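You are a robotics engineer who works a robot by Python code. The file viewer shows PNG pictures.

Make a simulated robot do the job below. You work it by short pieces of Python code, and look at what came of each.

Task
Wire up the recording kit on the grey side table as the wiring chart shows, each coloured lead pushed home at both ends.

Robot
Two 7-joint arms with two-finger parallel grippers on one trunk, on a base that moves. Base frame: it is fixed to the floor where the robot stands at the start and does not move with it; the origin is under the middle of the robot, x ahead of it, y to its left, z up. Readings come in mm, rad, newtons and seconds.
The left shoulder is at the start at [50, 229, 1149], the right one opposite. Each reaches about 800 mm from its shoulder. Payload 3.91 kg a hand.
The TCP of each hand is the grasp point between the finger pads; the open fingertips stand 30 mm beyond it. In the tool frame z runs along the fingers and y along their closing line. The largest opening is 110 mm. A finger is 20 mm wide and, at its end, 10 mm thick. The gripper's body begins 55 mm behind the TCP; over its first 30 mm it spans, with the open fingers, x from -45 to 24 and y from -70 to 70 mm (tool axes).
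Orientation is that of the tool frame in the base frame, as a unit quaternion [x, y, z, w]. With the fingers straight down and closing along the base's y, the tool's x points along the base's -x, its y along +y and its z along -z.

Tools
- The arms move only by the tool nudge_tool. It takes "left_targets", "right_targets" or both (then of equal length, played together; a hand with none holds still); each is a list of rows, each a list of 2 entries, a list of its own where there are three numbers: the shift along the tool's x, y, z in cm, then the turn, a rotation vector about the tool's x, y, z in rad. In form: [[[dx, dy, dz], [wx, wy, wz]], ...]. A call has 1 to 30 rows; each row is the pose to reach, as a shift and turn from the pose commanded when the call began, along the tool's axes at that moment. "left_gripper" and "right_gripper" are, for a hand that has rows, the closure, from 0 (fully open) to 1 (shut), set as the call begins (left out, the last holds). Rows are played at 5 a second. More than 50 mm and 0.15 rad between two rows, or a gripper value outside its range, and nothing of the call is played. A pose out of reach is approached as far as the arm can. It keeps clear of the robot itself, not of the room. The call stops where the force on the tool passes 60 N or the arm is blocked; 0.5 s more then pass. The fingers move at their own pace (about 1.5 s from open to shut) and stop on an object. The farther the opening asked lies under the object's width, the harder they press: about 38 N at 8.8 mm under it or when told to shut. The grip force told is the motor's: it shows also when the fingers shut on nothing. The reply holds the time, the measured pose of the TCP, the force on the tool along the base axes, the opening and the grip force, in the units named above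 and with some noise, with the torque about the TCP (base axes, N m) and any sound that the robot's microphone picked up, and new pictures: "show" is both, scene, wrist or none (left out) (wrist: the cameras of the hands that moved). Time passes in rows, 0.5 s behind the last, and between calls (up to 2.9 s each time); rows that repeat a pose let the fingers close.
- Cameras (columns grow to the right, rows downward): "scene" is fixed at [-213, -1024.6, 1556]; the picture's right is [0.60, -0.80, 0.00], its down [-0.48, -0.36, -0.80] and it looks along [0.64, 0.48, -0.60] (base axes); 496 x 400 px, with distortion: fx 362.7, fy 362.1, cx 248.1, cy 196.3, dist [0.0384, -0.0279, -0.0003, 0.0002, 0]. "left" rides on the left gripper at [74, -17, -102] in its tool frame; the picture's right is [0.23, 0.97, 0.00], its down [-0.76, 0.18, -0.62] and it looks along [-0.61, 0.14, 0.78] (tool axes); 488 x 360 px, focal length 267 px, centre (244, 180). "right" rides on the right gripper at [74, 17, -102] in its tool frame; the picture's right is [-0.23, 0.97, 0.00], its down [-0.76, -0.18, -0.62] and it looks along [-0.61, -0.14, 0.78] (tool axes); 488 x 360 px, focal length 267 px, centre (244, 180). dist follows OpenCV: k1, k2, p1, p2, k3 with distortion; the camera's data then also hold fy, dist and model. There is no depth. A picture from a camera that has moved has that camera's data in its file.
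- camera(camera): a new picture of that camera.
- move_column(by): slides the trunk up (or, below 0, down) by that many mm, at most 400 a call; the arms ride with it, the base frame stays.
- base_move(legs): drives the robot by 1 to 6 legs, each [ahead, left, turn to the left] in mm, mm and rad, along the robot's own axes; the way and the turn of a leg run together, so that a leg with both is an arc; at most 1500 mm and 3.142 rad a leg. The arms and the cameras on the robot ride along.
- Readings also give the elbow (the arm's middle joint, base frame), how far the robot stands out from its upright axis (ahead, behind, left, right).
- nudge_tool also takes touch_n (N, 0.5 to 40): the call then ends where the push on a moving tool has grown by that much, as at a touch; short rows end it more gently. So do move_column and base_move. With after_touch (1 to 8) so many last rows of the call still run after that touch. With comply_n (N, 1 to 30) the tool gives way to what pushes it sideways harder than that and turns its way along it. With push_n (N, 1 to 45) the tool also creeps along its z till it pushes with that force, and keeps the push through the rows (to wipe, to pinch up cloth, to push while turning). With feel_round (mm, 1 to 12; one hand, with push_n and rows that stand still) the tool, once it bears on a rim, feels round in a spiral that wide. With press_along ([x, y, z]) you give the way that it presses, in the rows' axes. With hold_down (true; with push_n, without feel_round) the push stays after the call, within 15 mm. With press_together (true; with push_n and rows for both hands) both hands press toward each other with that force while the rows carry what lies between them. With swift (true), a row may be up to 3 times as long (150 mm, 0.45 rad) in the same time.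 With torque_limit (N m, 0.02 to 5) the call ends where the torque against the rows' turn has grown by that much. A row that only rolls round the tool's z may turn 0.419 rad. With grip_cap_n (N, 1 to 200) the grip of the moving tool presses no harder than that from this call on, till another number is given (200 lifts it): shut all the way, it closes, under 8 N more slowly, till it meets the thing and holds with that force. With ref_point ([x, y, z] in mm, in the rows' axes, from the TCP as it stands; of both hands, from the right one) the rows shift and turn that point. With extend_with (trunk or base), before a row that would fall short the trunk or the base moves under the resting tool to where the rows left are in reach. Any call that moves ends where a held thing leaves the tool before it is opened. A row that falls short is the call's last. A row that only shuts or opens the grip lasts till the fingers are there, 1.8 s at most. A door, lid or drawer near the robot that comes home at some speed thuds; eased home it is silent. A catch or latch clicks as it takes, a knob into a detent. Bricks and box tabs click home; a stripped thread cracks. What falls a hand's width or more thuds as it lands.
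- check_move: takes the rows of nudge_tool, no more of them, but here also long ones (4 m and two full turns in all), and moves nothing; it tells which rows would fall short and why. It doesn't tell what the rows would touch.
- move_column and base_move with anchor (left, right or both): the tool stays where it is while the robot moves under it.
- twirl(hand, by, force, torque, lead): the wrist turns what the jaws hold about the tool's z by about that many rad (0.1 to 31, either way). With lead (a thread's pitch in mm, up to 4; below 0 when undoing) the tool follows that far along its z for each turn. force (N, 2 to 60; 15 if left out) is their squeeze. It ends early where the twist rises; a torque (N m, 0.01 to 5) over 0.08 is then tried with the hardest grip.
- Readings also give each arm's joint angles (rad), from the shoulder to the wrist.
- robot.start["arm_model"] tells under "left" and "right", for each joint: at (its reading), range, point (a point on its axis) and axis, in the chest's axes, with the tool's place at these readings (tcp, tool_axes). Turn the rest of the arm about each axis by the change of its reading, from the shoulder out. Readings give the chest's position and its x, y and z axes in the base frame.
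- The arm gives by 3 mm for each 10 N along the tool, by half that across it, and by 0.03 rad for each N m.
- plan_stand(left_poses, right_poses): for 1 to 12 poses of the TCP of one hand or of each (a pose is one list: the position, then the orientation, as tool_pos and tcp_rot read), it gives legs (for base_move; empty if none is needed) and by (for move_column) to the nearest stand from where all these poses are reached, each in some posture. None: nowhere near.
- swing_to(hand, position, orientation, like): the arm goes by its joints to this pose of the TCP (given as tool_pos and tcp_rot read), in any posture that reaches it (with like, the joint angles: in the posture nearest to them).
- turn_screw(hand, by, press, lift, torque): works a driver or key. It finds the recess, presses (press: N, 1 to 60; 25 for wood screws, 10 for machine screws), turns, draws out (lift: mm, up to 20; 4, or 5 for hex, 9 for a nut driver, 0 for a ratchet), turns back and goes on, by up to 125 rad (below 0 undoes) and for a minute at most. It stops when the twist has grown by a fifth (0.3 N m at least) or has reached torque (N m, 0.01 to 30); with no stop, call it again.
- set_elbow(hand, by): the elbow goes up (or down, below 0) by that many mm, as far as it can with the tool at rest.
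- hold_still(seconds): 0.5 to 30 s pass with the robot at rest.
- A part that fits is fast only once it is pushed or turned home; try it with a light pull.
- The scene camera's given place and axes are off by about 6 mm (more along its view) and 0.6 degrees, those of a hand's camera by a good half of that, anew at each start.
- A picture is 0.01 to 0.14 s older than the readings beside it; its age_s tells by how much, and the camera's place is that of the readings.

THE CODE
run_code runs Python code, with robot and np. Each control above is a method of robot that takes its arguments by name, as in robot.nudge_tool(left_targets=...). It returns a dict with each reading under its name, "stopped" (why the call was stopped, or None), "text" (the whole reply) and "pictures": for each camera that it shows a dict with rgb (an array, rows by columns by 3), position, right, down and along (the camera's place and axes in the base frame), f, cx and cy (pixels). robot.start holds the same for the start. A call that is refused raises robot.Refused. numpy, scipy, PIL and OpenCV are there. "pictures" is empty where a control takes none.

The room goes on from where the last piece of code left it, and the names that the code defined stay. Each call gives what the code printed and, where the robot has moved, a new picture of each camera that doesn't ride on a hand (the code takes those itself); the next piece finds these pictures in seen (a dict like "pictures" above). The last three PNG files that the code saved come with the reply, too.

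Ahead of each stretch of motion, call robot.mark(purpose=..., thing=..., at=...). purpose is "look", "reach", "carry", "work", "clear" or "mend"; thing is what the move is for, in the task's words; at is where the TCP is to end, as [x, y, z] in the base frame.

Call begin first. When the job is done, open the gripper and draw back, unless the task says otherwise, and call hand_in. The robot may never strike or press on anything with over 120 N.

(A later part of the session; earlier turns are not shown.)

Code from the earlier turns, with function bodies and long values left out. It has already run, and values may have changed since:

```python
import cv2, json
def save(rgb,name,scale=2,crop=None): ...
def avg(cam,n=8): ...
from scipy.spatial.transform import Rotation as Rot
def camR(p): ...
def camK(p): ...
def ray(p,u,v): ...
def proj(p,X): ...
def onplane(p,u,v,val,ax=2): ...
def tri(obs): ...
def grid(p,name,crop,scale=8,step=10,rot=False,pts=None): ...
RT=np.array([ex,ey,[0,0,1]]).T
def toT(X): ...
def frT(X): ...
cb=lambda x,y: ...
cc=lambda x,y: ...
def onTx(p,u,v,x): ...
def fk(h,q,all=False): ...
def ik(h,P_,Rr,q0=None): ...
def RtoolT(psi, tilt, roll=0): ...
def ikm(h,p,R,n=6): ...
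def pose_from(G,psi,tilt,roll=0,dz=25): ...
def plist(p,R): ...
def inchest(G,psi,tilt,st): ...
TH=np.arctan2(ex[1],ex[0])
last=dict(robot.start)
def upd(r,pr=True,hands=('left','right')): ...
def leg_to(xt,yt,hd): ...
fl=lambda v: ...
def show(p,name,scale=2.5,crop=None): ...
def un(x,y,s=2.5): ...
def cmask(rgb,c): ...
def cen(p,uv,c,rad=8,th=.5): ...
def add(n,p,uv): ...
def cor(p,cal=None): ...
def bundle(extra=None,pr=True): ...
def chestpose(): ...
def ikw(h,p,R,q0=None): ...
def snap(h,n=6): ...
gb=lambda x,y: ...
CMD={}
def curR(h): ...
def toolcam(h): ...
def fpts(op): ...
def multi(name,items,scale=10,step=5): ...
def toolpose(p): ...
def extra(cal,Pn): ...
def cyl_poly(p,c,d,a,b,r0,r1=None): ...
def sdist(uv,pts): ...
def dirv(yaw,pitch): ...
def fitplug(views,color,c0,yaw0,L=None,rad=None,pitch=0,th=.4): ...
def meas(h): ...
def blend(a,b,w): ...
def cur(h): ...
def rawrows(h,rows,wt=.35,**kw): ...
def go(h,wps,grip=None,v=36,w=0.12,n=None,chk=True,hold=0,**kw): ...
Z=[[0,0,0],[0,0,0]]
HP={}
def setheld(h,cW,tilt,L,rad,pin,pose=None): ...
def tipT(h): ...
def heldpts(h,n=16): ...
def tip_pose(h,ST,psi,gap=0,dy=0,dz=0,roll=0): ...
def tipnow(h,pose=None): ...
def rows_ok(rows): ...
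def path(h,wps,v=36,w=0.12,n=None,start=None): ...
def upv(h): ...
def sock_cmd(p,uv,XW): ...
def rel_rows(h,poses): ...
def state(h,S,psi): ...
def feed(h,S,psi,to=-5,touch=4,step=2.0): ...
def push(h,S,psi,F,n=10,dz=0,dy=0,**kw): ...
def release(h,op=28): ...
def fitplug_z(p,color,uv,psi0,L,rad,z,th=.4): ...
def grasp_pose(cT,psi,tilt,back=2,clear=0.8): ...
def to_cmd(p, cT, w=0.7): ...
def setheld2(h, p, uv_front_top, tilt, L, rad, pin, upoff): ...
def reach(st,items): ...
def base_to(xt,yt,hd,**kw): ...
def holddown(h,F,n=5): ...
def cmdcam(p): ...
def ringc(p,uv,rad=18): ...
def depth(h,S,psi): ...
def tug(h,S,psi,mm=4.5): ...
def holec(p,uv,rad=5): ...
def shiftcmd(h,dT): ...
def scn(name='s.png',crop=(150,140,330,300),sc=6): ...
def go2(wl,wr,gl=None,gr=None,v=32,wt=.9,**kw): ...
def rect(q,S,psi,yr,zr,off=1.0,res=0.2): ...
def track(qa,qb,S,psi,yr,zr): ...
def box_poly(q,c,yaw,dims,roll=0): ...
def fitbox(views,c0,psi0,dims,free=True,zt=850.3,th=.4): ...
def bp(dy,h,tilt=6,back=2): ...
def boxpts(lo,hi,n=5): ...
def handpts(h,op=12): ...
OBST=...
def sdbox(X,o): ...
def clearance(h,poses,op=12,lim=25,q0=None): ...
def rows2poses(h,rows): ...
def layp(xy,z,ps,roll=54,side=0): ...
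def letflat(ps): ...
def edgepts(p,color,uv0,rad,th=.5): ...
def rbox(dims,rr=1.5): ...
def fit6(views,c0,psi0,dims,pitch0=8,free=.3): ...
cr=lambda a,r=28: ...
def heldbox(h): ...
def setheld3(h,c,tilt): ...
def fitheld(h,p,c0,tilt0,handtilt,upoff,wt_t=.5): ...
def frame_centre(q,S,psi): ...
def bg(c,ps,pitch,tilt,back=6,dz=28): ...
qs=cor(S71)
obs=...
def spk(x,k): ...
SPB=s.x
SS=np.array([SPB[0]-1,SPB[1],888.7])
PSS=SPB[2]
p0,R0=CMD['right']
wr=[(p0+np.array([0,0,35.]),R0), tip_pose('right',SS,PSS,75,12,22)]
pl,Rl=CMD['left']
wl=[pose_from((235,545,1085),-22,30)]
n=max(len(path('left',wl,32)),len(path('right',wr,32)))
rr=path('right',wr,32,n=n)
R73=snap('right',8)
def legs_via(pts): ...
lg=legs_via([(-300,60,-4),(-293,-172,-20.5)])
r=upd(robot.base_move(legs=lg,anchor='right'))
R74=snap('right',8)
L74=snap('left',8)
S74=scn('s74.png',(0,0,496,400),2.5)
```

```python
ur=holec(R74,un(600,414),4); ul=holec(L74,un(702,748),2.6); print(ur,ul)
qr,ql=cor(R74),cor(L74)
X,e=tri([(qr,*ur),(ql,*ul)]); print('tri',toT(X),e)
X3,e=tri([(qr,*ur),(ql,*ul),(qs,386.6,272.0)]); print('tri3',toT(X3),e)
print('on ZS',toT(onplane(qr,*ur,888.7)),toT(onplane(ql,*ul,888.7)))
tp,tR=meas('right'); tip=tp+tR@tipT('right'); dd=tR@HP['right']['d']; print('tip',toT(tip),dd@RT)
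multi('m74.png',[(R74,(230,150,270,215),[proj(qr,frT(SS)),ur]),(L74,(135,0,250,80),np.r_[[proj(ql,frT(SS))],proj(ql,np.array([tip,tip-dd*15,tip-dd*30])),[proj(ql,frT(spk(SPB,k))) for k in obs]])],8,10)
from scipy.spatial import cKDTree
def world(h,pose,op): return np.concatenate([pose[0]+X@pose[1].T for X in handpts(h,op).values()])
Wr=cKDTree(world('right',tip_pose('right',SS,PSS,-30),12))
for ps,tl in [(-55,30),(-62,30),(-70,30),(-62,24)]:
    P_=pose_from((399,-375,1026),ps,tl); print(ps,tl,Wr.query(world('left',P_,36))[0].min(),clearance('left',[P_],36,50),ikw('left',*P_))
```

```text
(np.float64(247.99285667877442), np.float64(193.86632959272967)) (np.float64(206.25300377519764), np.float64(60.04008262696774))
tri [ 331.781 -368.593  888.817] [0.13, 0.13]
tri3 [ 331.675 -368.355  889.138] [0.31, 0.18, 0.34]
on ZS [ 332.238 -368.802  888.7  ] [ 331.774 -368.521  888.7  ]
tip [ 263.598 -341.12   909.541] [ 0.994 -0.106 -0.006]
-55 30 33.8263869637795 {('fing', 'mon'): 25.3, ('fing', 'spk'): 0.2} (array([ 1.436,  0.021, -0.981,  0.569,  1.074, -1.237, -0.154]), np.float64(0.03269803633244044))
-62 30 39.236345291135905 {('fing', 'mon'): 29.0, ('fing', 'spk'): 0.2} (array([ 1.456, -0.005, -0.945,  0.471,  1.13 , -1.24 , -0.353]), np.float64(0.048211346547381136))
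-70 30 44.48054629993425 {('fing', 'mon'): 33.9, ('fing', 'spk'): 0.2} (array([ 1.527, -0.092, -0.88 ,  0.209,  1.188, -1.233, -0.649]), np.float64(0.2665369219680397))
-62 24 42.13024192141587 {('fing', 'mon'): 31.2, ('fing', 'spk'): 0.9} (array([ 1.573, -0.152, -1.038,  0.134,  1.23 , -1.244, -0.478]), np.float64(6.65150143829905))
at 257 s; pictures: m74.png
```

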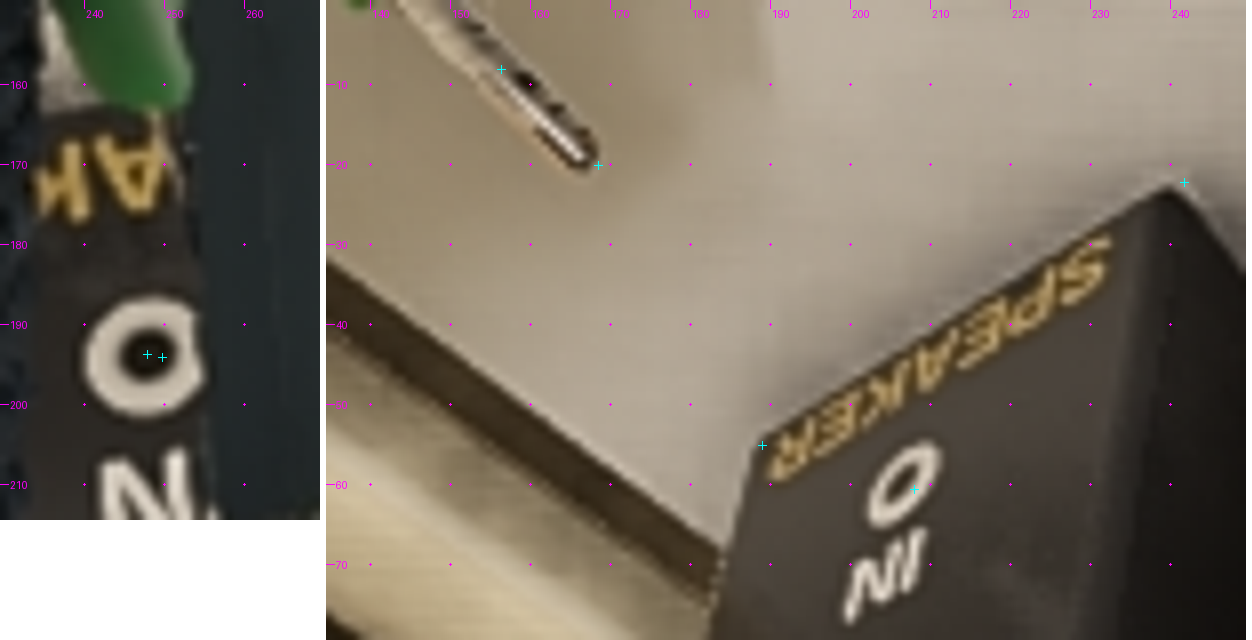

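```python
from scipy import ndimage
def edge_yaw(p,A,B,z=850.6,half=4):
    q=cor(p); g=p['rgb'].mean(2); A=np.array(A,float);B=np.array(B,float); t=(B-A)/np.linalg.norm(B-A); n=np.array([-t[1],t[0]]); P=[]
    for a in np.linspace(0,1,40):
        c=A+(B-A)*a; s_=np.linspace(-half,half,41); pr=ndimage.map_coordinates(g,(c[None]+s_[:,None]*n)[:,::-1].T,order=3); gr=np.abs(np.gradient(pr)); w=np.clip(gr-gr.max()*.5,0,None); uv=c+n*(w*s_).sum()/w.sum(); P.append(toT(onplane(q,*uv,z)))
    P=np.array(P); k=np.polyfit(P[:,1],P[:,0],1); return -np.degrees(np.arctan(k[0])),P[0].round(1),P[-1].round(1),np.std(P[:,0]-np.polyval(k,P[:,1])).round(2)
print(edge_yaw(L74,(237,24),(189,53.3)))
print(edge_yaw(L74,un(565,820),un(445,895)))
print(edge_yaw(S74,(373,270),(396,295),half=2.5), edge_yaw(S74,(387,220.3),(414,244.5),z=1016,half=2.5))
SS=np.array([331.9,-368.6,888.75])
PL=(393,-372); 
wl=[pose_from((345,-310,1068),-55,32),pose_from((*PL,1037),-55,33)]
wr=[tip_pose('right',SS,PSS,17,10)]
print(clearance('left',rows2poses('left',path('left',wl,30)),36,40),ikw('left',*pose_from((*PL,1012),-55,33)))
go2(wl,wr,v=30,only=1)
```

```text
(np.float64(-5.955665809134863), array([ 338.5, -325.4,  850.6]), array([ 330.3, -414.4,  850.6]), np.float64(0.78))
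(np.float64(-2.402661745159435), array([ 366.9, -308. ,  850.6]), array([ 367.8, -241.2,  850.6]), np.float64(1.24))
(np.float64(-6.457322780993172), array([ 338.4, -326.8,  850.6]), array([ 329.5, -409.5,  850.6]), np.float64(0.82)) (np.float64(-6.158663479533373), array([ 338.5, -326. , 1016. ]), array([ 329.4, -408.7, 1016. ]), np.float64(0.1))
{('fing', 'mon'): 22.4, ('fing', 'spk'): 10.9} (array([ 1.352,  0.107, -0.988,  0.763,  1.048, -1.2  , -0.073]), np.float64(0.01826367895312884))
CHECK (no move): every row is in reach
at 257 s; pictures: scene
```

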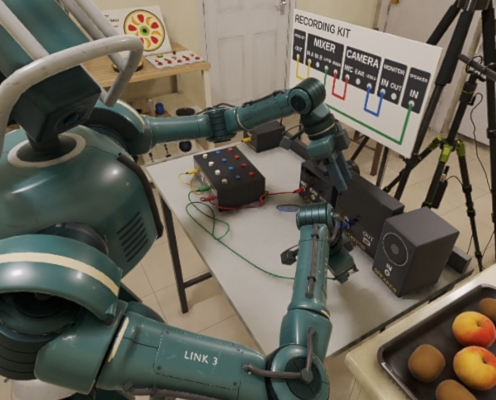

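```python
PSS=-6.2
wr=[tip_pose('right',SS,PSS,17,10)]
robot.mark(purpose='reach',thing='speaker, to steady it',at=fl(pose_from((*PL,1026),-55,33)[0]))
r=go2(wl,wr,v=30)
if not r['stopped']:
    p,R=CMD['left']
    r=go('left',[(p-np.array([0,0,22.]),R)],v=5,touch_n=3)
L75=snap('left',8); show(L75,'l75.png')
S75=scn('s75.png',(280,100,496,330),5)
```

```text
t 259.6 stopped: None {"left joints allow a turn about the tool's z of": [2.967, -3.142], "right joints allow a turn about the tool's z of": [2.793, -4.014], 'stops so far': 1}
  left T [ 384.447 -361.34  1057.5  ] F_T [ 0.161 -0.366  1.5  ] open 35.6 gf 0.1 q [1.384, 0.098, -0.951, 0.766, 1.031, -1.255, -0.07]
  right T [ 252.256 -349.934  914.7  ] F_T [-0.395  0.154 -0.6  ] open 12.3 gf 37.7 q [1.152, 0.143, -1.288, 1.262, 0.805, -1.347, 0.815]
   left err [-0.442 -0.394 -0.422]
   right err [-2.816  0.45  -0.132]
t 261.1 stopped: stopped in row 5 (left hand): the force on the tool changed by as much as was asked; the commanded pose now lies on the row's line, as far along as the tool got {"left joints allow a turn about the tool's z of": [2.967, -3.316], 'stops so far': 1, 'stopped in row 5 (left hand)': "the force on the tool changed by as much as was asked; the commanded pose now lies on the row's line, as far along as the tool got"}
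  left T [ 383.428 -362.004 1049.9  ] F_T [0.458 0.201 0.4  ] open 35.6 gf 0.0 q [1.374, 0.093, -0.951, 0.759, 1.025, -1.243, -0.075]
  meas_T [ 383.871 -361.698 1050.255] err_T [-0.921 -0.497 14.668] [ 0.03  -0.022  0.061]
at 261 s; pictures: scene, l75.png, s75.png
```

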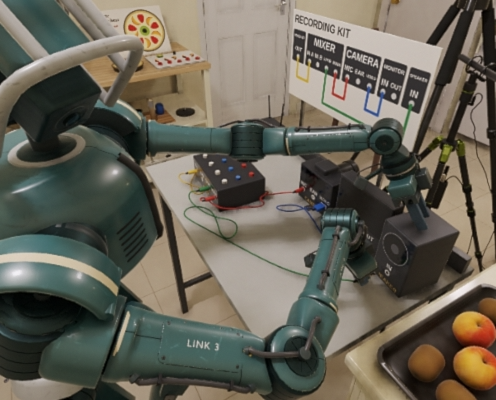

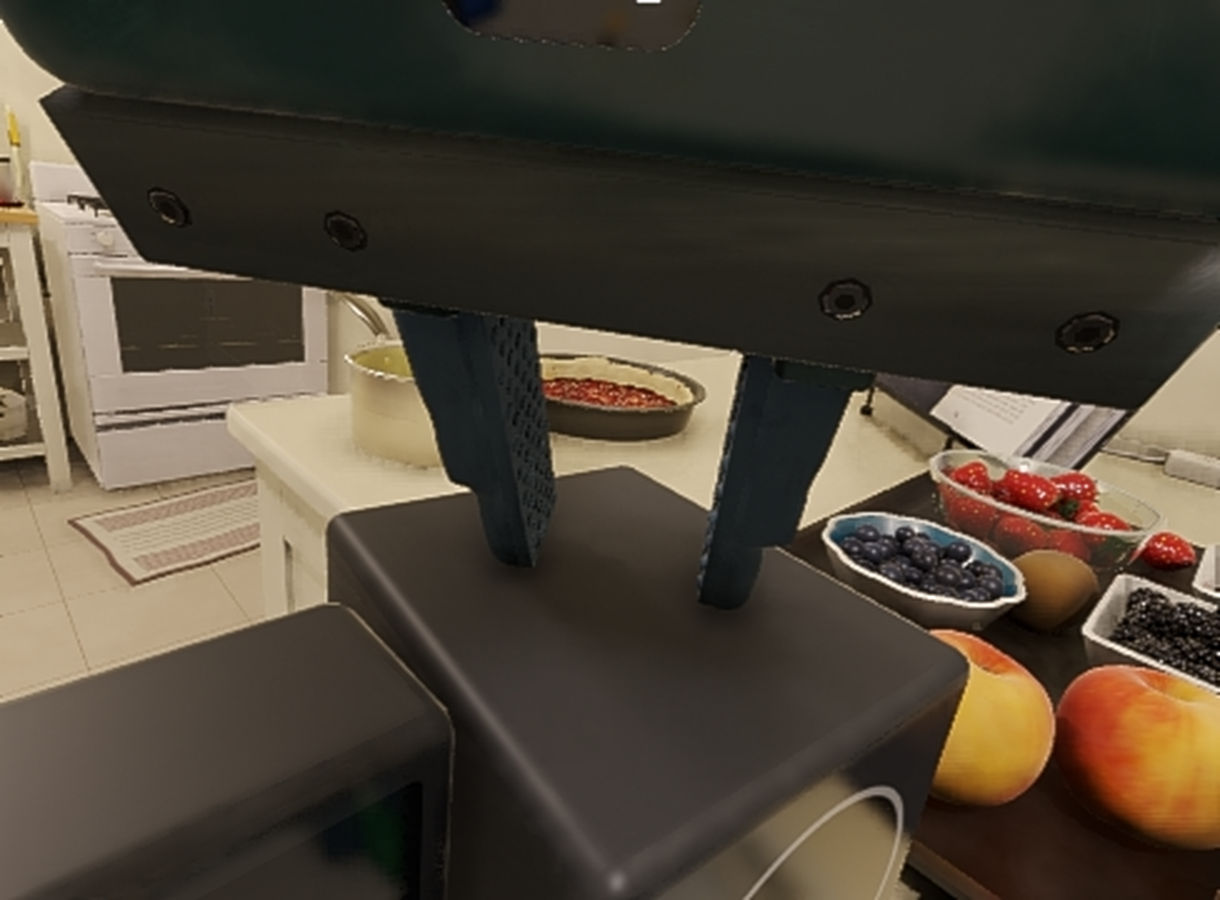

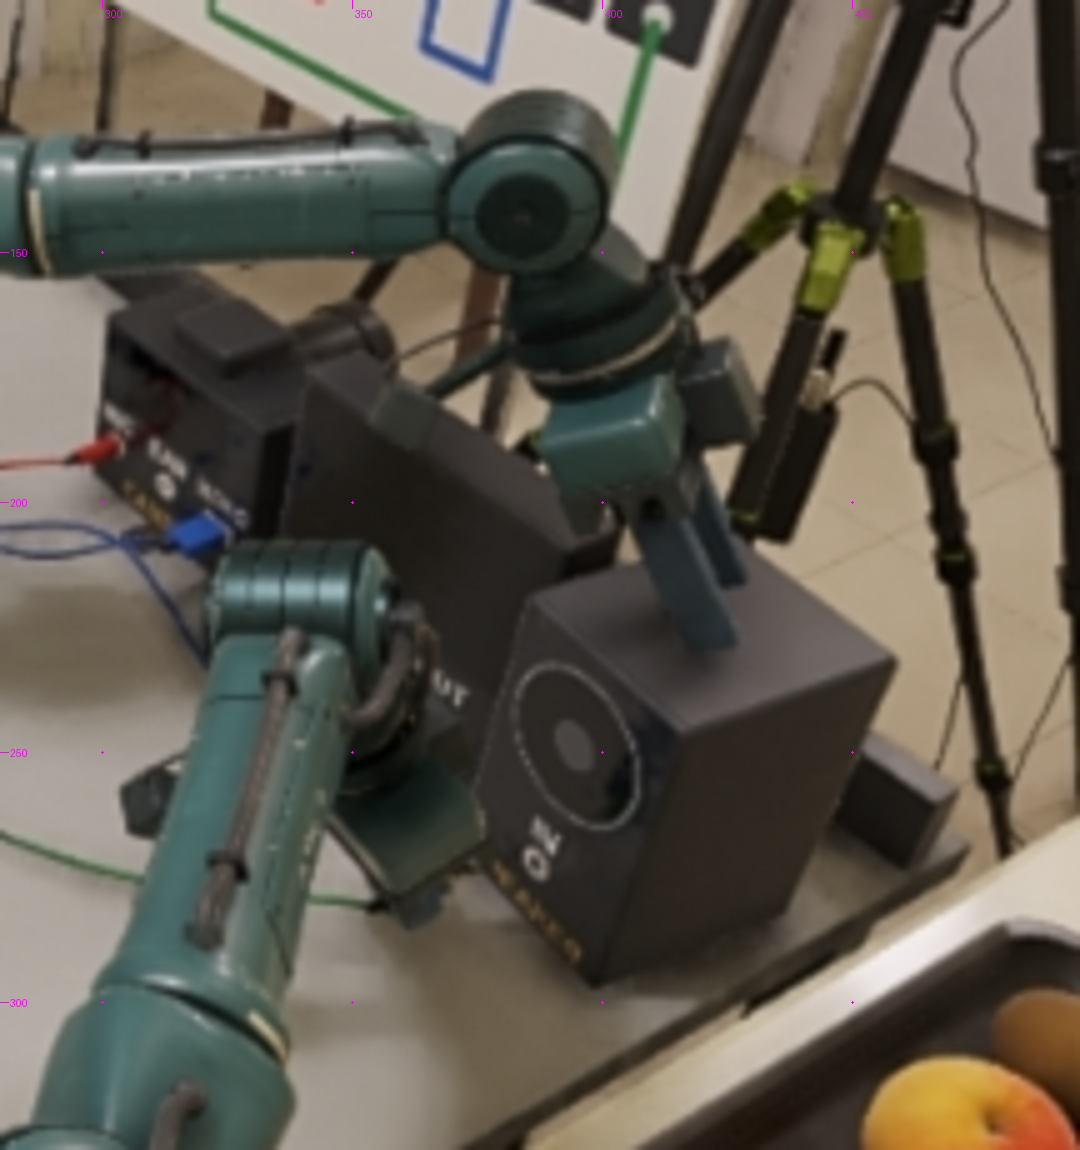

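```python
robot.mark(purpose='work',thing='speaker, held down while the green plug goes in',at=fl(CMD['left'][0]))
r=holddown('left',28,6)
R76=snap('right',10); show(R76,'r76.png')
q=cmdcam(R76); uv0=proj(q,frT(SS)); ur=holec(R76,uv0,5); print(uv0,ur)
print('on ZS cmd',toT(onplane(q,*ur,888.7)),'meas',toT(onplane(cor(R76),*ur,888.7)))
print(tipnow('right',CMD['right'])-SS,tipnow('right')-SS, (meas('right')[1]@HP['right']['d'])@RT)
grid(R76,'r76g.png',(215,100,290,210),9,10,pts=np.r_[heldpts('right'),[uv0]])
```

```text
t 262.4 stopped: None {'left_mean force': [1.6, 1.38, 17.28], 'left_still pressing with': 28, 'right_mean force': [-0.14, -0.07, -0.05], "left joints allow a turn about the tool's z of": [2.967, -3.316], 'stops so far': 1}
  left T [ 384.367 -361.156 1050.7  ] F_T [ 0.736  4.799 27.8  ] open 35.4 gf 0.1 q [1.351, 0.108, -0.942, 0.789, 1.016, -1.215, -0.07]
  meas_T [ 383.957 -360.962 1049.78 ] err_T [ 0.085  0.736 -0.475] [-1.546 -1.13  -0.092]
[248.818 189.339] (np.float64(250.64747723023794), np.float64(188.16603820401363))
on ZS cmd [ 330.715 -366.745  888.7  ] meas [ 334.161 -367.656  888.7  ]
[-18.327  12.205  -0.059] [-19.662  12.06    1.719] [ 0.994 -0.107  0.002]
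at 262 s; pictures: scene, r76.png, r76g.png
```

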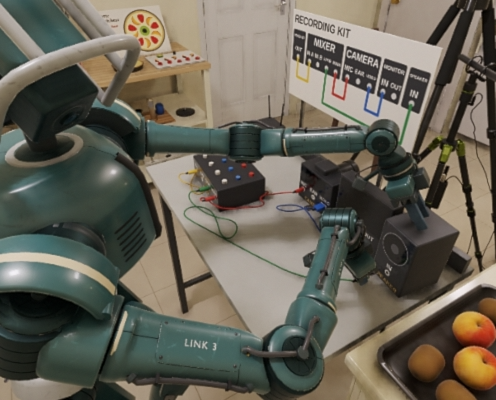

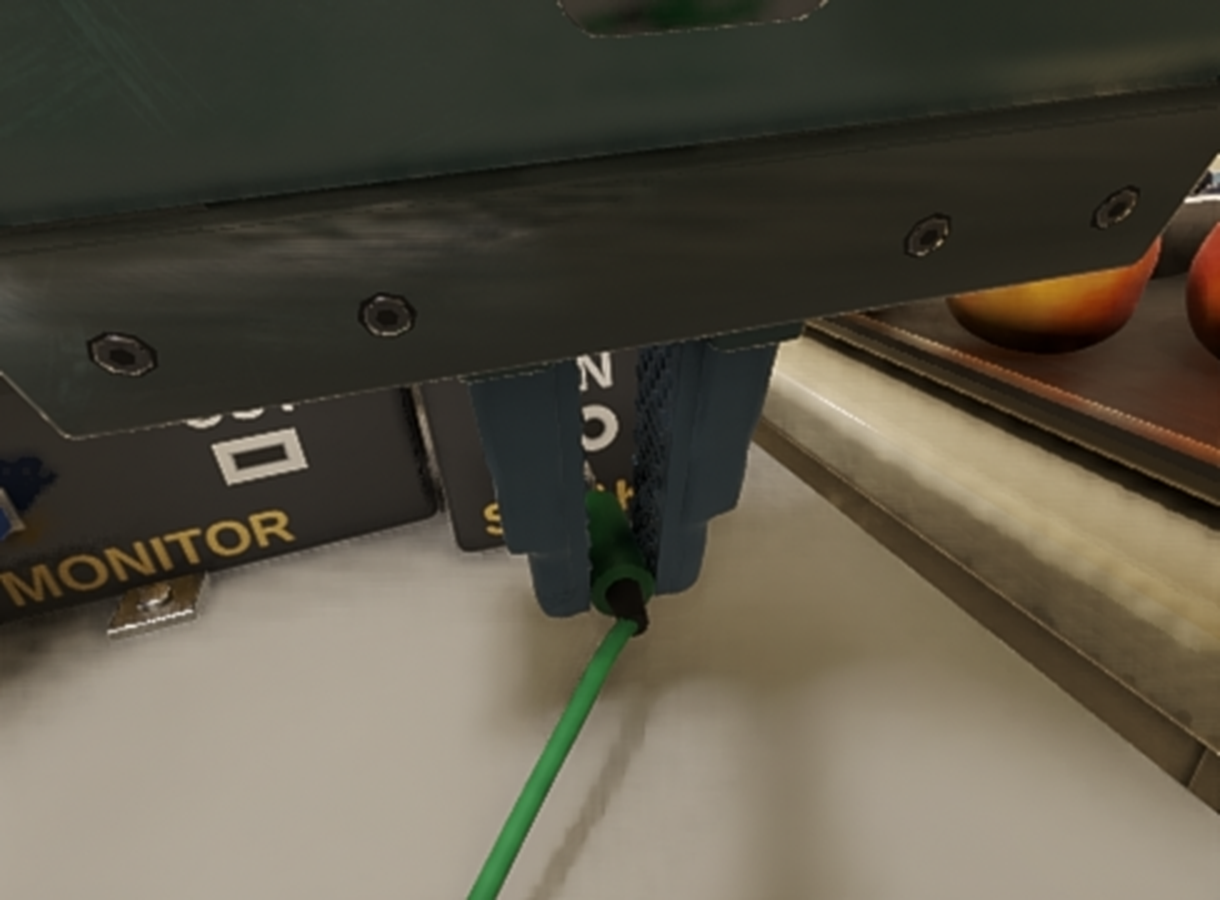

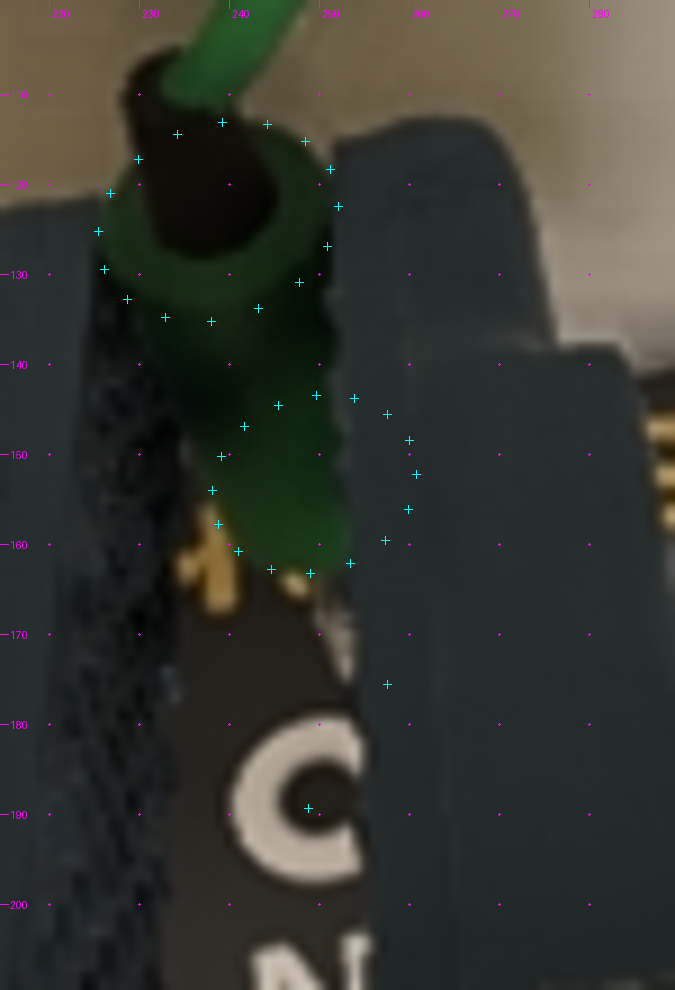

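```python
S76=avg('scene',10); S76['cam']='scene'
def shift(a,b,box):
    A=a['rgb'].mean(2).astype(np.float32);B=b['rgb'].mean(2).astype(np.float32); x0,y0,x1,y1=box
    W=np.array([[1,0,x0],[0,1,y0]],np.float32)
    cc,W=cv2.findTransformECC(A[y0:y1,x0:x1].copy(),B,W,cv2.MOTION_TRANSLATION,(3,100,1e-6),None,1); return (W[:,2]-[x0,y0]).round(2),round(cc,3)
print('hand',shift(S75,S76,(345,255,372,286)),'cam',shift(S75,S76,(300,250,316,270)),'wrist',shift(S75,S76,(322,210,355,240)),'spk',shift(S75,S76,(382,255,420,298)),'ref',shift(S75,S76,(420,310,490,380)))
tp=meas('right')[0]
for d in np.eye(3): print(d,proj(qs,tp+RT@d)-proj(qs,tp))
print(toT(last['right_tool_pos']),toT(toolpose(R76)[0]),last['chest position'],last['chest axes'],last['right_joint angles'])
rr_=robot.camera(camera='right'); print({k:rr_[k] for k in rr_ if k not in('pictures','text')})
ur=(249.9,188.25)
for nm,qq in (('cmd',cmdcam(R76)),('meas',cor(R76))):
    print(nm,[toT(onplane(qq,*ur,z)) for z in (887,888,888.7,890)])
```

```text
hand (array([-0.81, -0.29]), 0.992) cam (array([-1.13, -0.26]), 0.994) wrist (array([-1.32, -0.47]), 0.978) spk (array([ 0.01, -0.01]), 0.998) ref (array([-0.01, -0.  ]), 1.0)
[1. 0. 0.] [ 0.334 -0.165]
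[0. 1. 0.] [-0.309 -0.294]
[0. 0. 1.] [ 0.075 -0.296]
[ 251.655 -350.307  916.6  ] [ 252.226 -349.485  917.282] [-48.2, -489.9, 1199.9] [[0.7171, -0.697, 0.0033], [0.697, 0.7171, -0.0004], [-0.0021, 0.0026, 1.0]] [1.15, 0.143, -1.288, 1.26, 0.805, -1.347, 0.815]
{'stopped': None, 'taken': ''}
cmd [array([ 334.011, -368.182,  887.   ]), array([ 331.986, -367.665,  888.   ]), array([ 330.569, -367.304,  888.7  ]), array([ 327.938, -366.632,  890.   ])]
meas [array([ 337.472, -369.12 ,  887.   ]), array([ 335.438, -368.596,  888.   ]), array([ 334.014, -368.229,  888.7  ]), array([ 331.37 , -367.547,  890.   ])]
at 262 s; pictures: none, as the robot has not moved
```

```python
CMD['right']=meas('right'); q0=cmdcam(R76)
SS2=toT(onplane(q0,*ur,889.0)); print(SS2)
robot.mark(purpose='work',thing='green lead plug into SPEAKER IN',at=fl(tip_pose('right',SS2,PSS,-30)[0]))
feed('right',SS2,PSS,3.0)
R77=snap('right',10); show(R77,'r77.png'); q1=cmdcam(R77)
for yr,zr in [((-8,-1),(-8,24)),((30,52),(-40,-12))]:
    track(q0,q1,SS2,PSS,yr,zr)
print(last['chest axes'],last['left_force'])
multi('m77.png',[(R76,(225,150,290,215),[proj(q0,frT(SS2))]),(R77,(225,150,290,215),np.r_[heldpts('right'),[proj(q1,frT(SS2))]])],9,10)
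```

```text
[ 332.335 -368.256  889.   ]
t 264.8 stopped: None {'left_still pressing with': 28, "right joints allow a turn about the tool's z of": [2.793, -3.84], 'stops so far': 1}
  right T [ 269.756 -362.464  914.2  ] F_T [ 0.08  -0.183 -0.3  ] open 12.3 gf 37.4 q [1.164, 0.113, -1.274, 1.145, 0.822, -1.302, 0.74]
  meas_T [ 270.242 -361.888  914.041] err_T [ 1.142 -0.501 -1.559] [-0.285 -0.063 -0.029]
  tip rel socket [-1.767 -0.533 -1.459] F [ 0.1   -0.173 -0.3  ] M [ 0.01  -0.017 -0.01 ]
face seems shifted by (y,z) [0.2 0.2] score 0.6399417
face seems shifted by (y,z) [1.4 0. ] score 0.84538037
[[0.717, -0.6971, 0.0032], [0.6971, 0.717, -0.0003], [-0.0021, 0.0025, 1.0]] [3.3, 3.9, 27.2]
at 265 s; pictures: scene, r77.png, m77.png
```

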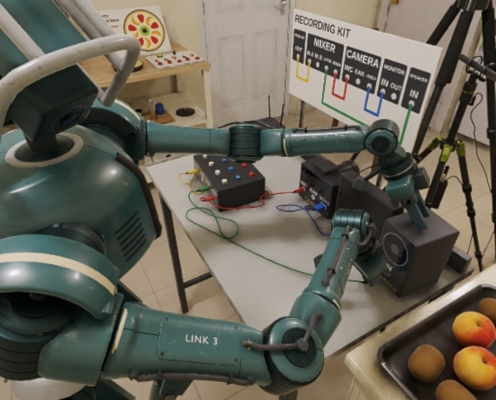

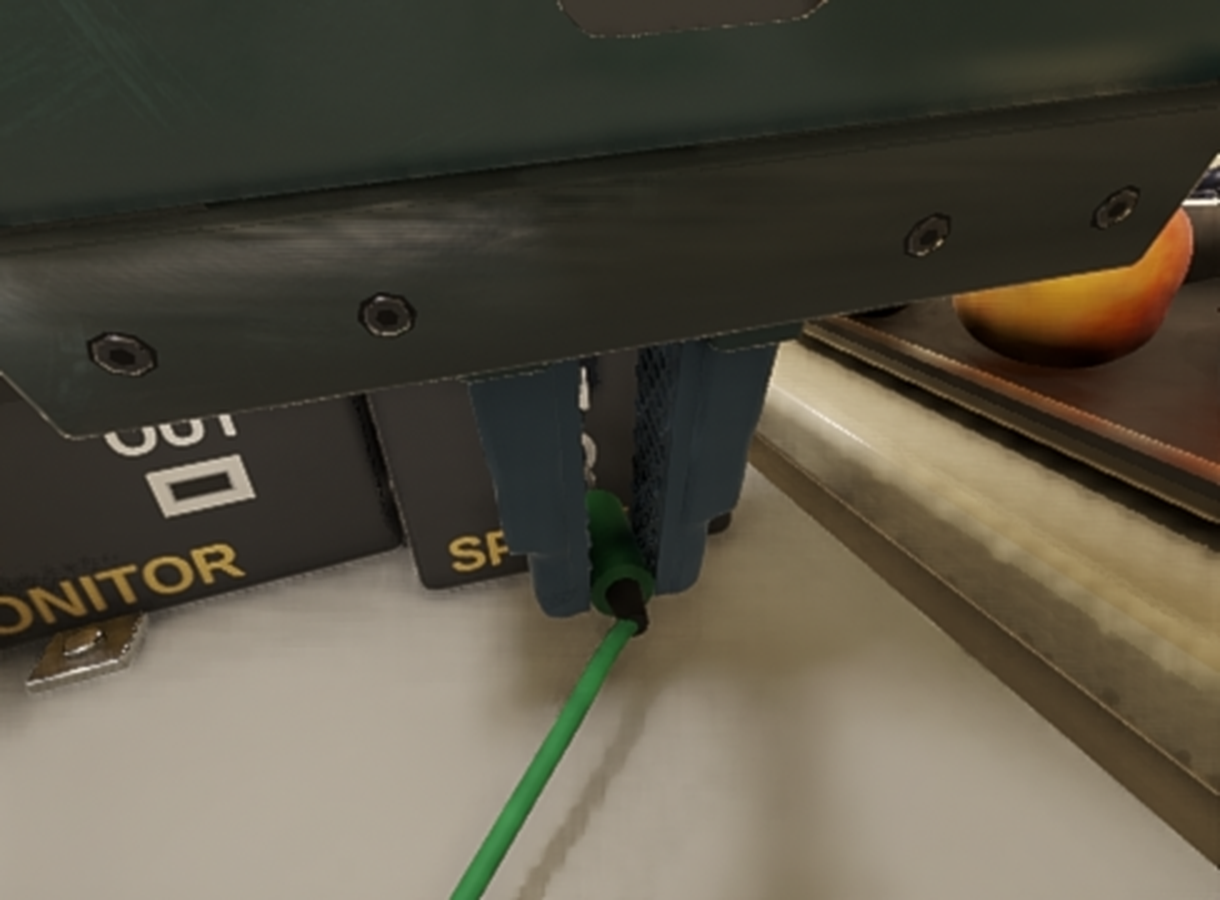

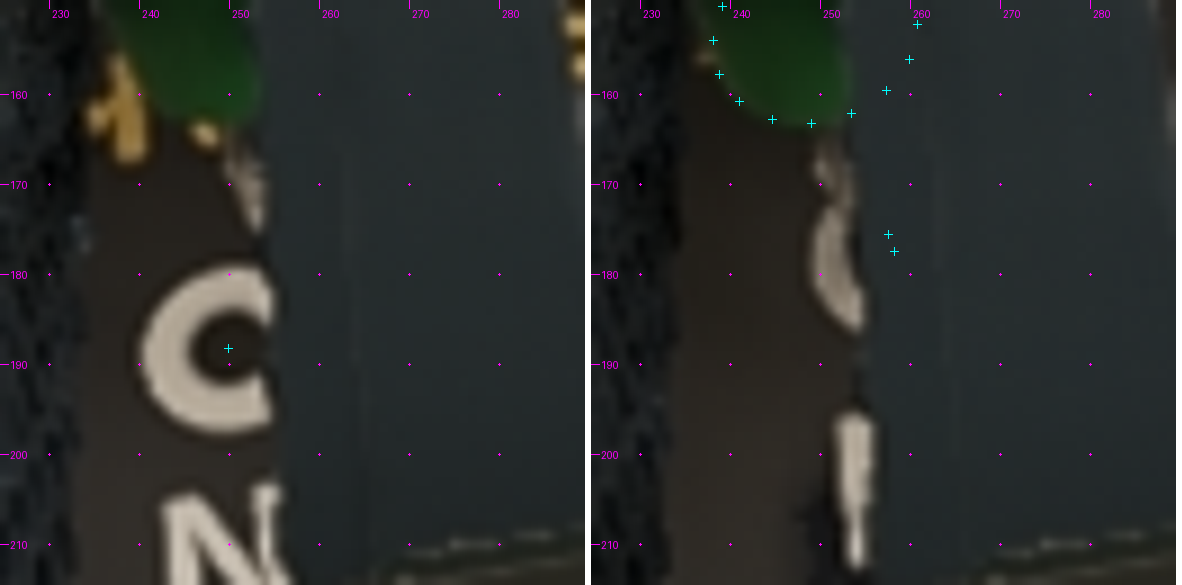

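```python
CMD['right']=meas('right'); q1=cmdcam(R77)
SS3=toT(onplane(q1,259.4,177.7,888.7)); print(SS3, tipnow('right',CMD['right'])-SS3)
ps=[tip_pose('right',SS3,PSS,g) for g in (1.8,0.6,-1,-3,-5,-7.5,-10,-12,-14)]
r=rawrows('right',rel_rows('right',ps),wt=0,touch_n=6); state('right',SS3,PSS)
R78=snap('right',10); q2=cmdcam(R78)
grid(R78,'r78g.png',(215,100,290,210),9,10,pts=np.r_[heldpts('right'),[proj(q2,frT(SS3))]])
```

```text
[ 332.163 -367.831  888.7  ] [-1.642 -0.765 -1.159]
t 267.1 stopped: None {'left_still pressing with': 28, "right joints allow a turn about the tool's z of": [2.793, -3.84], 'stops so far': 1}
  right T [ 285.085 -363.062  916.   ] F_T [-3.791  1.177  0.6  ] open 12.3 gf 37.7 q [1.18, 0.068, -1.257, 1.04, 0.841, -1.272, 0.686]
  meas_T [ 285.732 -363.419  915.214] err_T [-0.097 -0.621 -0.086] [0.387 0.045 0.149]
  tip rel socket [13.93  -0.294 -0.176] F [-3.896  0.761  0.6  ] M [0.017 0.091 0.03 ]
at 267 s; pictures: scene, r78g.png
```

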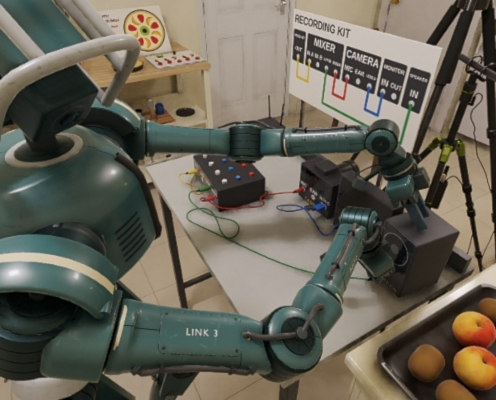

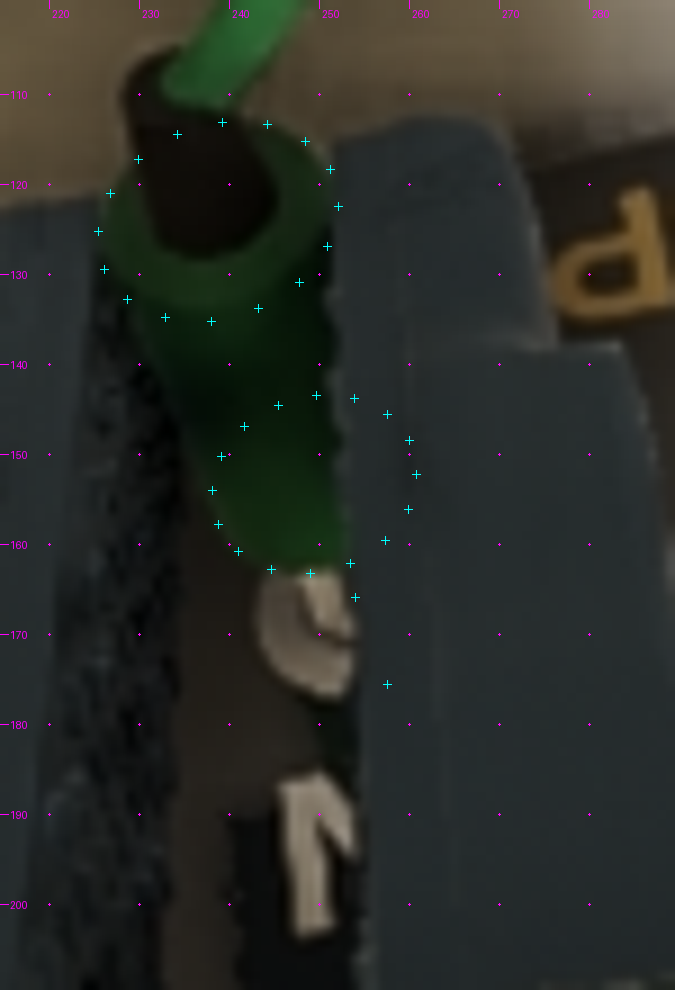

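```python
r=push('right',SS3,PSS,18,11)
print(depth('right',SS3,PSS), last['left_force'])
R79=snap('right',10); q2=cmdcam(R79)
grid(R79,'r79g.png',(215,100,290,210),9,10,pts=np.r_[heldpts('right'),[proj(q2,frT(SS3))]])
S79=avg('scene',10); S79['cam']='scene'; print('spk',shift(S76,S79,(392,275,445,303)),shift(S76,S79,(435,215,465,260)))
```

```text
t 269.5 stopped: None {'left_mean force': [4.12, 1.53, 26.93], 'left_still pressing with': 28, 'right_mean force': [-7.66, 4.74, 1.06], "right joints allow a turn about the tool's z of": [2.793, -3.665], 'stops so far': 1}
  right T [ 299.2   -364.629  914.4  ] F_T [-9.294  1.277  0.2  ] open 12.3 gf 37.7 q [1.199, 0.014, -1.246, 0.923, 0.859, -1.25, 0.628]
  meas_T [ 299.119 -364.216  915.052] err_T [13.29  -1.419 -0.248] [0.39  0.577 0.002]
  tip rel socket [27.077  0.179 -0.897] F [-9.378  0.266  0.2  ] M [ 0.021  0.265 -0.01 ]
27.076638322071762 [4.1, 1.7, 27.6]
spk (array([-0.43,  0.3 ]), 0.964) (array([0.03, 0.02]), 1.0)
at 270 s; pictures: scene, r79g.png
```

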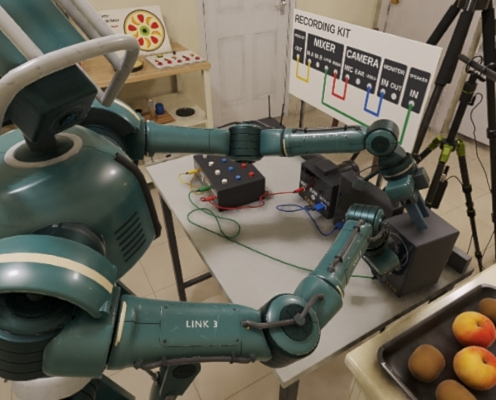

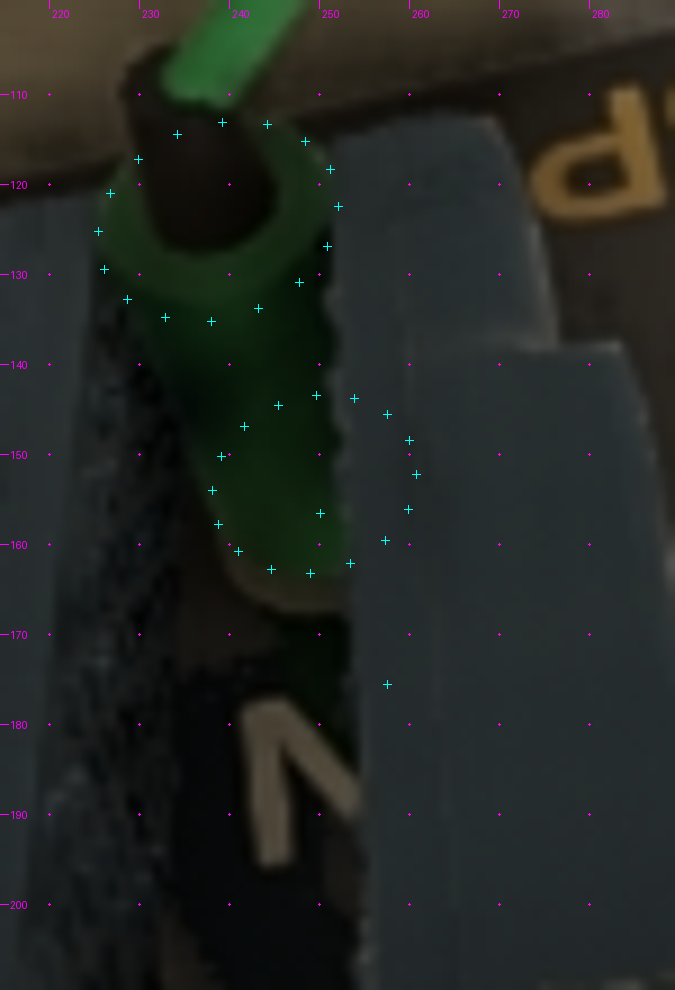

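```python
r=push('right',SS3,PSS,18,8)
print(depth('right',SS3,PSS), last['left_force'])
R80=snap('right',10); q2=cmdcam(R80)
grid(R80,'r80g.png',(215,100,290,210),9,10,pts=np.r_[heldpts('right'),[proj(q2,frT(SS3))]])
S80=avg('scene',10); S80['cam']='scene'; print('spk',shift(S76,S80,(415,275,445,303)),shift(S76,S80,(435,215,465,260)))
```

```text
t 271.3 stopped: None {'left_mean force': [4.58, 0.87, 26.73], 'left_still pressing with': 28, 'right_mean force': [-12.39, 7.32, 1.68], "right joints allow a turn about the tool's z of": [2.793, -3.665], 'heard': 'snap', 'stops so far': 1}
  right T [ 301.72  -364.399  914.6  ] F_T [-17.213   1.41    1.7  ] open 12.3 gf 38.1 q [1.208, -0.005, -1.239, 0.88, 0.867, -1.244, 0.606]
  meas_T [ 302.373 -364.957  914.465] err_T [ 3.254 -0.741 -0.587] [0.103 0.411 0.01 ]
  tip rel socket [30.191 -0.167 -1.925] F [-17.265  -0.457   1.7  ] M [ 0.03   0.409 -0.03 ]
30.190600012921806 [5.5, 0.5, 26.6]
spk (array([-0.08,  0.06]), 0.99) (array([0.01, 0.03]), 1.0)
at 271 s; pictures: scene, r80g.png
```

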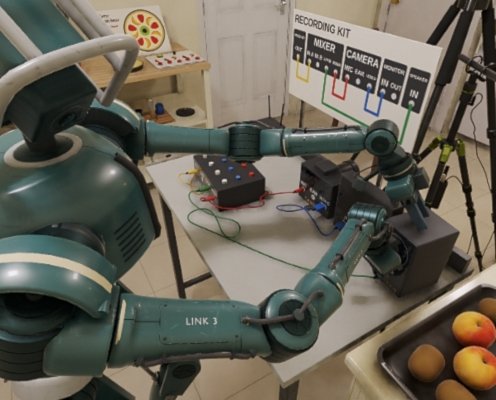

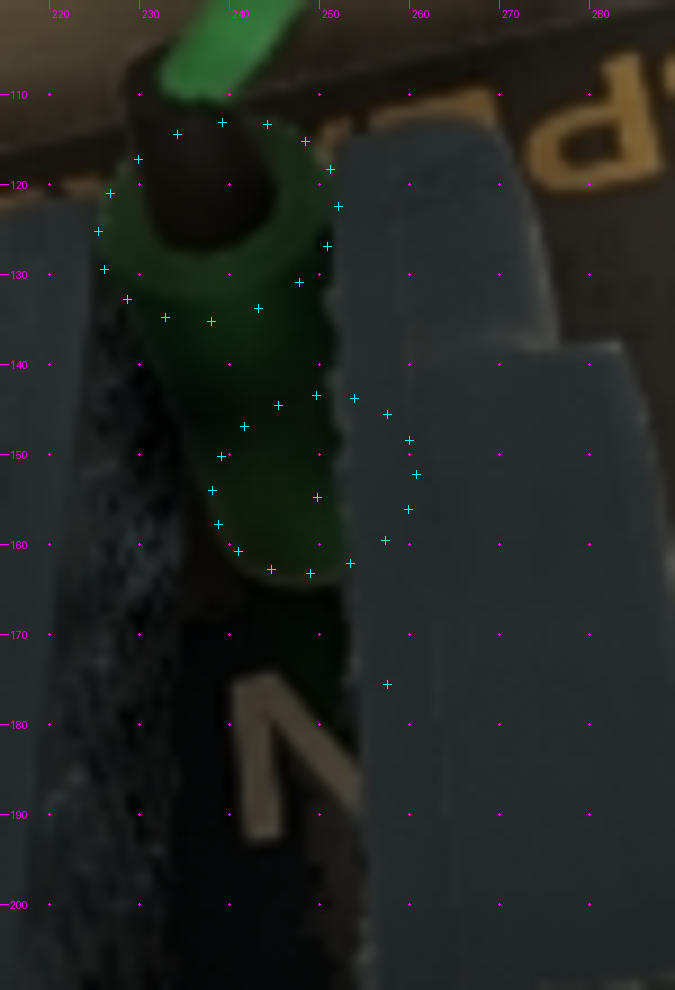

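```python
r=tug('right',SS3,PSS,10.3)
print(depth('right',SS3,PSS), last['left_force'])
R81=snap('right',10); q2=cmdcam(R81)
grid(R81,'r81g.png',(215,100,290,210),9,10,pts=np.r_[heldpts('right'),[proj(q2,frT(SS3))]])
```

```text
t 272.1 stopped: None {'left_still pressing with': 28, "right joints allow a turn about the tool's z of": [2.793, -3.665], 'stops so far': 1}
  right T [ 301.748 -364.714  915.   ] F_T [ 8.531  0.463 -1.2  ] open 12.3 gf 38.1 q [1.192, 0.026, -1.244, 0.948, 0.838, -1.236, 0.644]
  meas_T [ 301.353 -364.78   914.394] err_T [ 9.218 -0.933 -0.257] [-0.299 -1.709  0.063]
  tip rel socket [29.966 -0.088 -0.167] F [ 8.432  1.382 -1.2  ] M [ 0.014 -0.165  0.05 ]
29.966242629124707 [1.1, 3.8, 29.0]
at 272 s; pictures: scene, r81g.png
```

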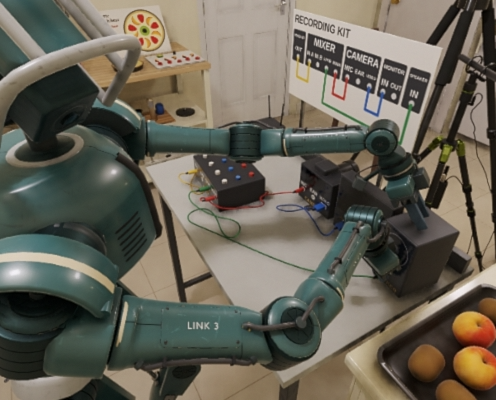

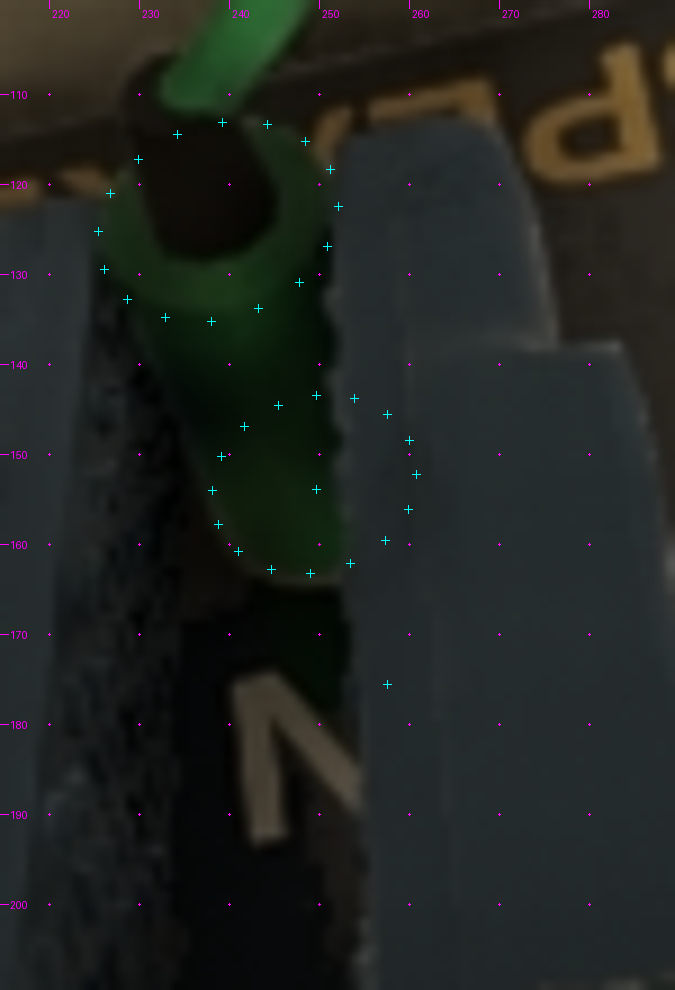

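```python
endR=pose_from((165,-345,985),-6,26); endL=pose_from((215,-110,1090),-32,30)
robot.mark(purpose='clear',thing='green lead plug in SPEAKER IN and the speaker',at=fl(endR[0]))
Rl=CMD['left'][1]
rl=[[[float(a) for a in Rl.T@[0,0,z/10]],[0,0,0]] for z in (0,3,12,27,44)]
r=upd(robot.nudge_tool(left_targets=rl,right_targets=[Z]*5,right_gripper=1-36/110))
for h in CMD: CMD[h]=meas(h)
p0,R0=CMD['right']
wr=[(p0-R0[:,2]*42,R0),endR]; wl=[pose_from((325,-285,1082),-48,32),endL]
print(clearance('left',rows2poses('left',path('left',wl,32)),110,40),clearance('right',rows2poses('right',path('right',wr,32)),110,40))
if not r['stopped'] and r['right_opening']>30 and toT(CMD['left'][0])[2]>1068:
    go2(wl,wr,110,110)
R82=snap('right',10); show(R82,'r82.png'); L82=snap('left',10); show(L82,'l82.png')
S82=scn('s82.png',(160,110,470,320),4)
```

```text
t 274.9 stopped: None {"left joints allow a turn about the tool's z of": [2.967, -3.316], "right joints allow a turn about the tool's z of": [2.793, -3.665], 'stops so far': 1}
  left T [ 386.842 -363.566 1071.1  ] F_T [0.979 0.756 0.5  ] open 35.8 gf 0.0 q [1.414, 0.073, -0.927, 0.717, 1.026, -1.269, -0.094]
  right T [ 301.25  -364.823  915.1  ] F_T [-0.16 -1.38  0.  ] open 36.2 gf 0.1 q [1.197, 0.023, -1.243, 0.946, 0.845, -1.253, 0.639]
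{('fing', 'mon'): 30.8, ('fing', 'spk'): 27.1} {('body', 'spk'): 17.7, ('fing', 'spk'): 15.6}
t 278.4 stopped: None {"left joints allow a turn about the tool's z of": [3.84, -2.269], "right joints allow a turn about the tool's z of": [2.618, -4.363], 'stops so far': 1}
  left T [ 204.378 -102.88  1112.5  ] F_T [-0.498 -0.109  0.4  ] open 109.9 gf 0.0 q [1.068, 0.944, -0.677, 2.21, 1.187, -1.77, 0.785]
  right T [ 150.622 -343.482 1005.2  ] F_T [ 0.217  0.75  -0.1  ] open 109.9 gf 0.2 q [1.176, 0.339, -1.204, 1.854, 0.846, -1.674, 1.058]
   left err [-0.713  0.926  0.545]
   right err [-2.754  0.574 -2.257]
at 278 s; pictures: scene, r82.png, l82.png, s82.png
```

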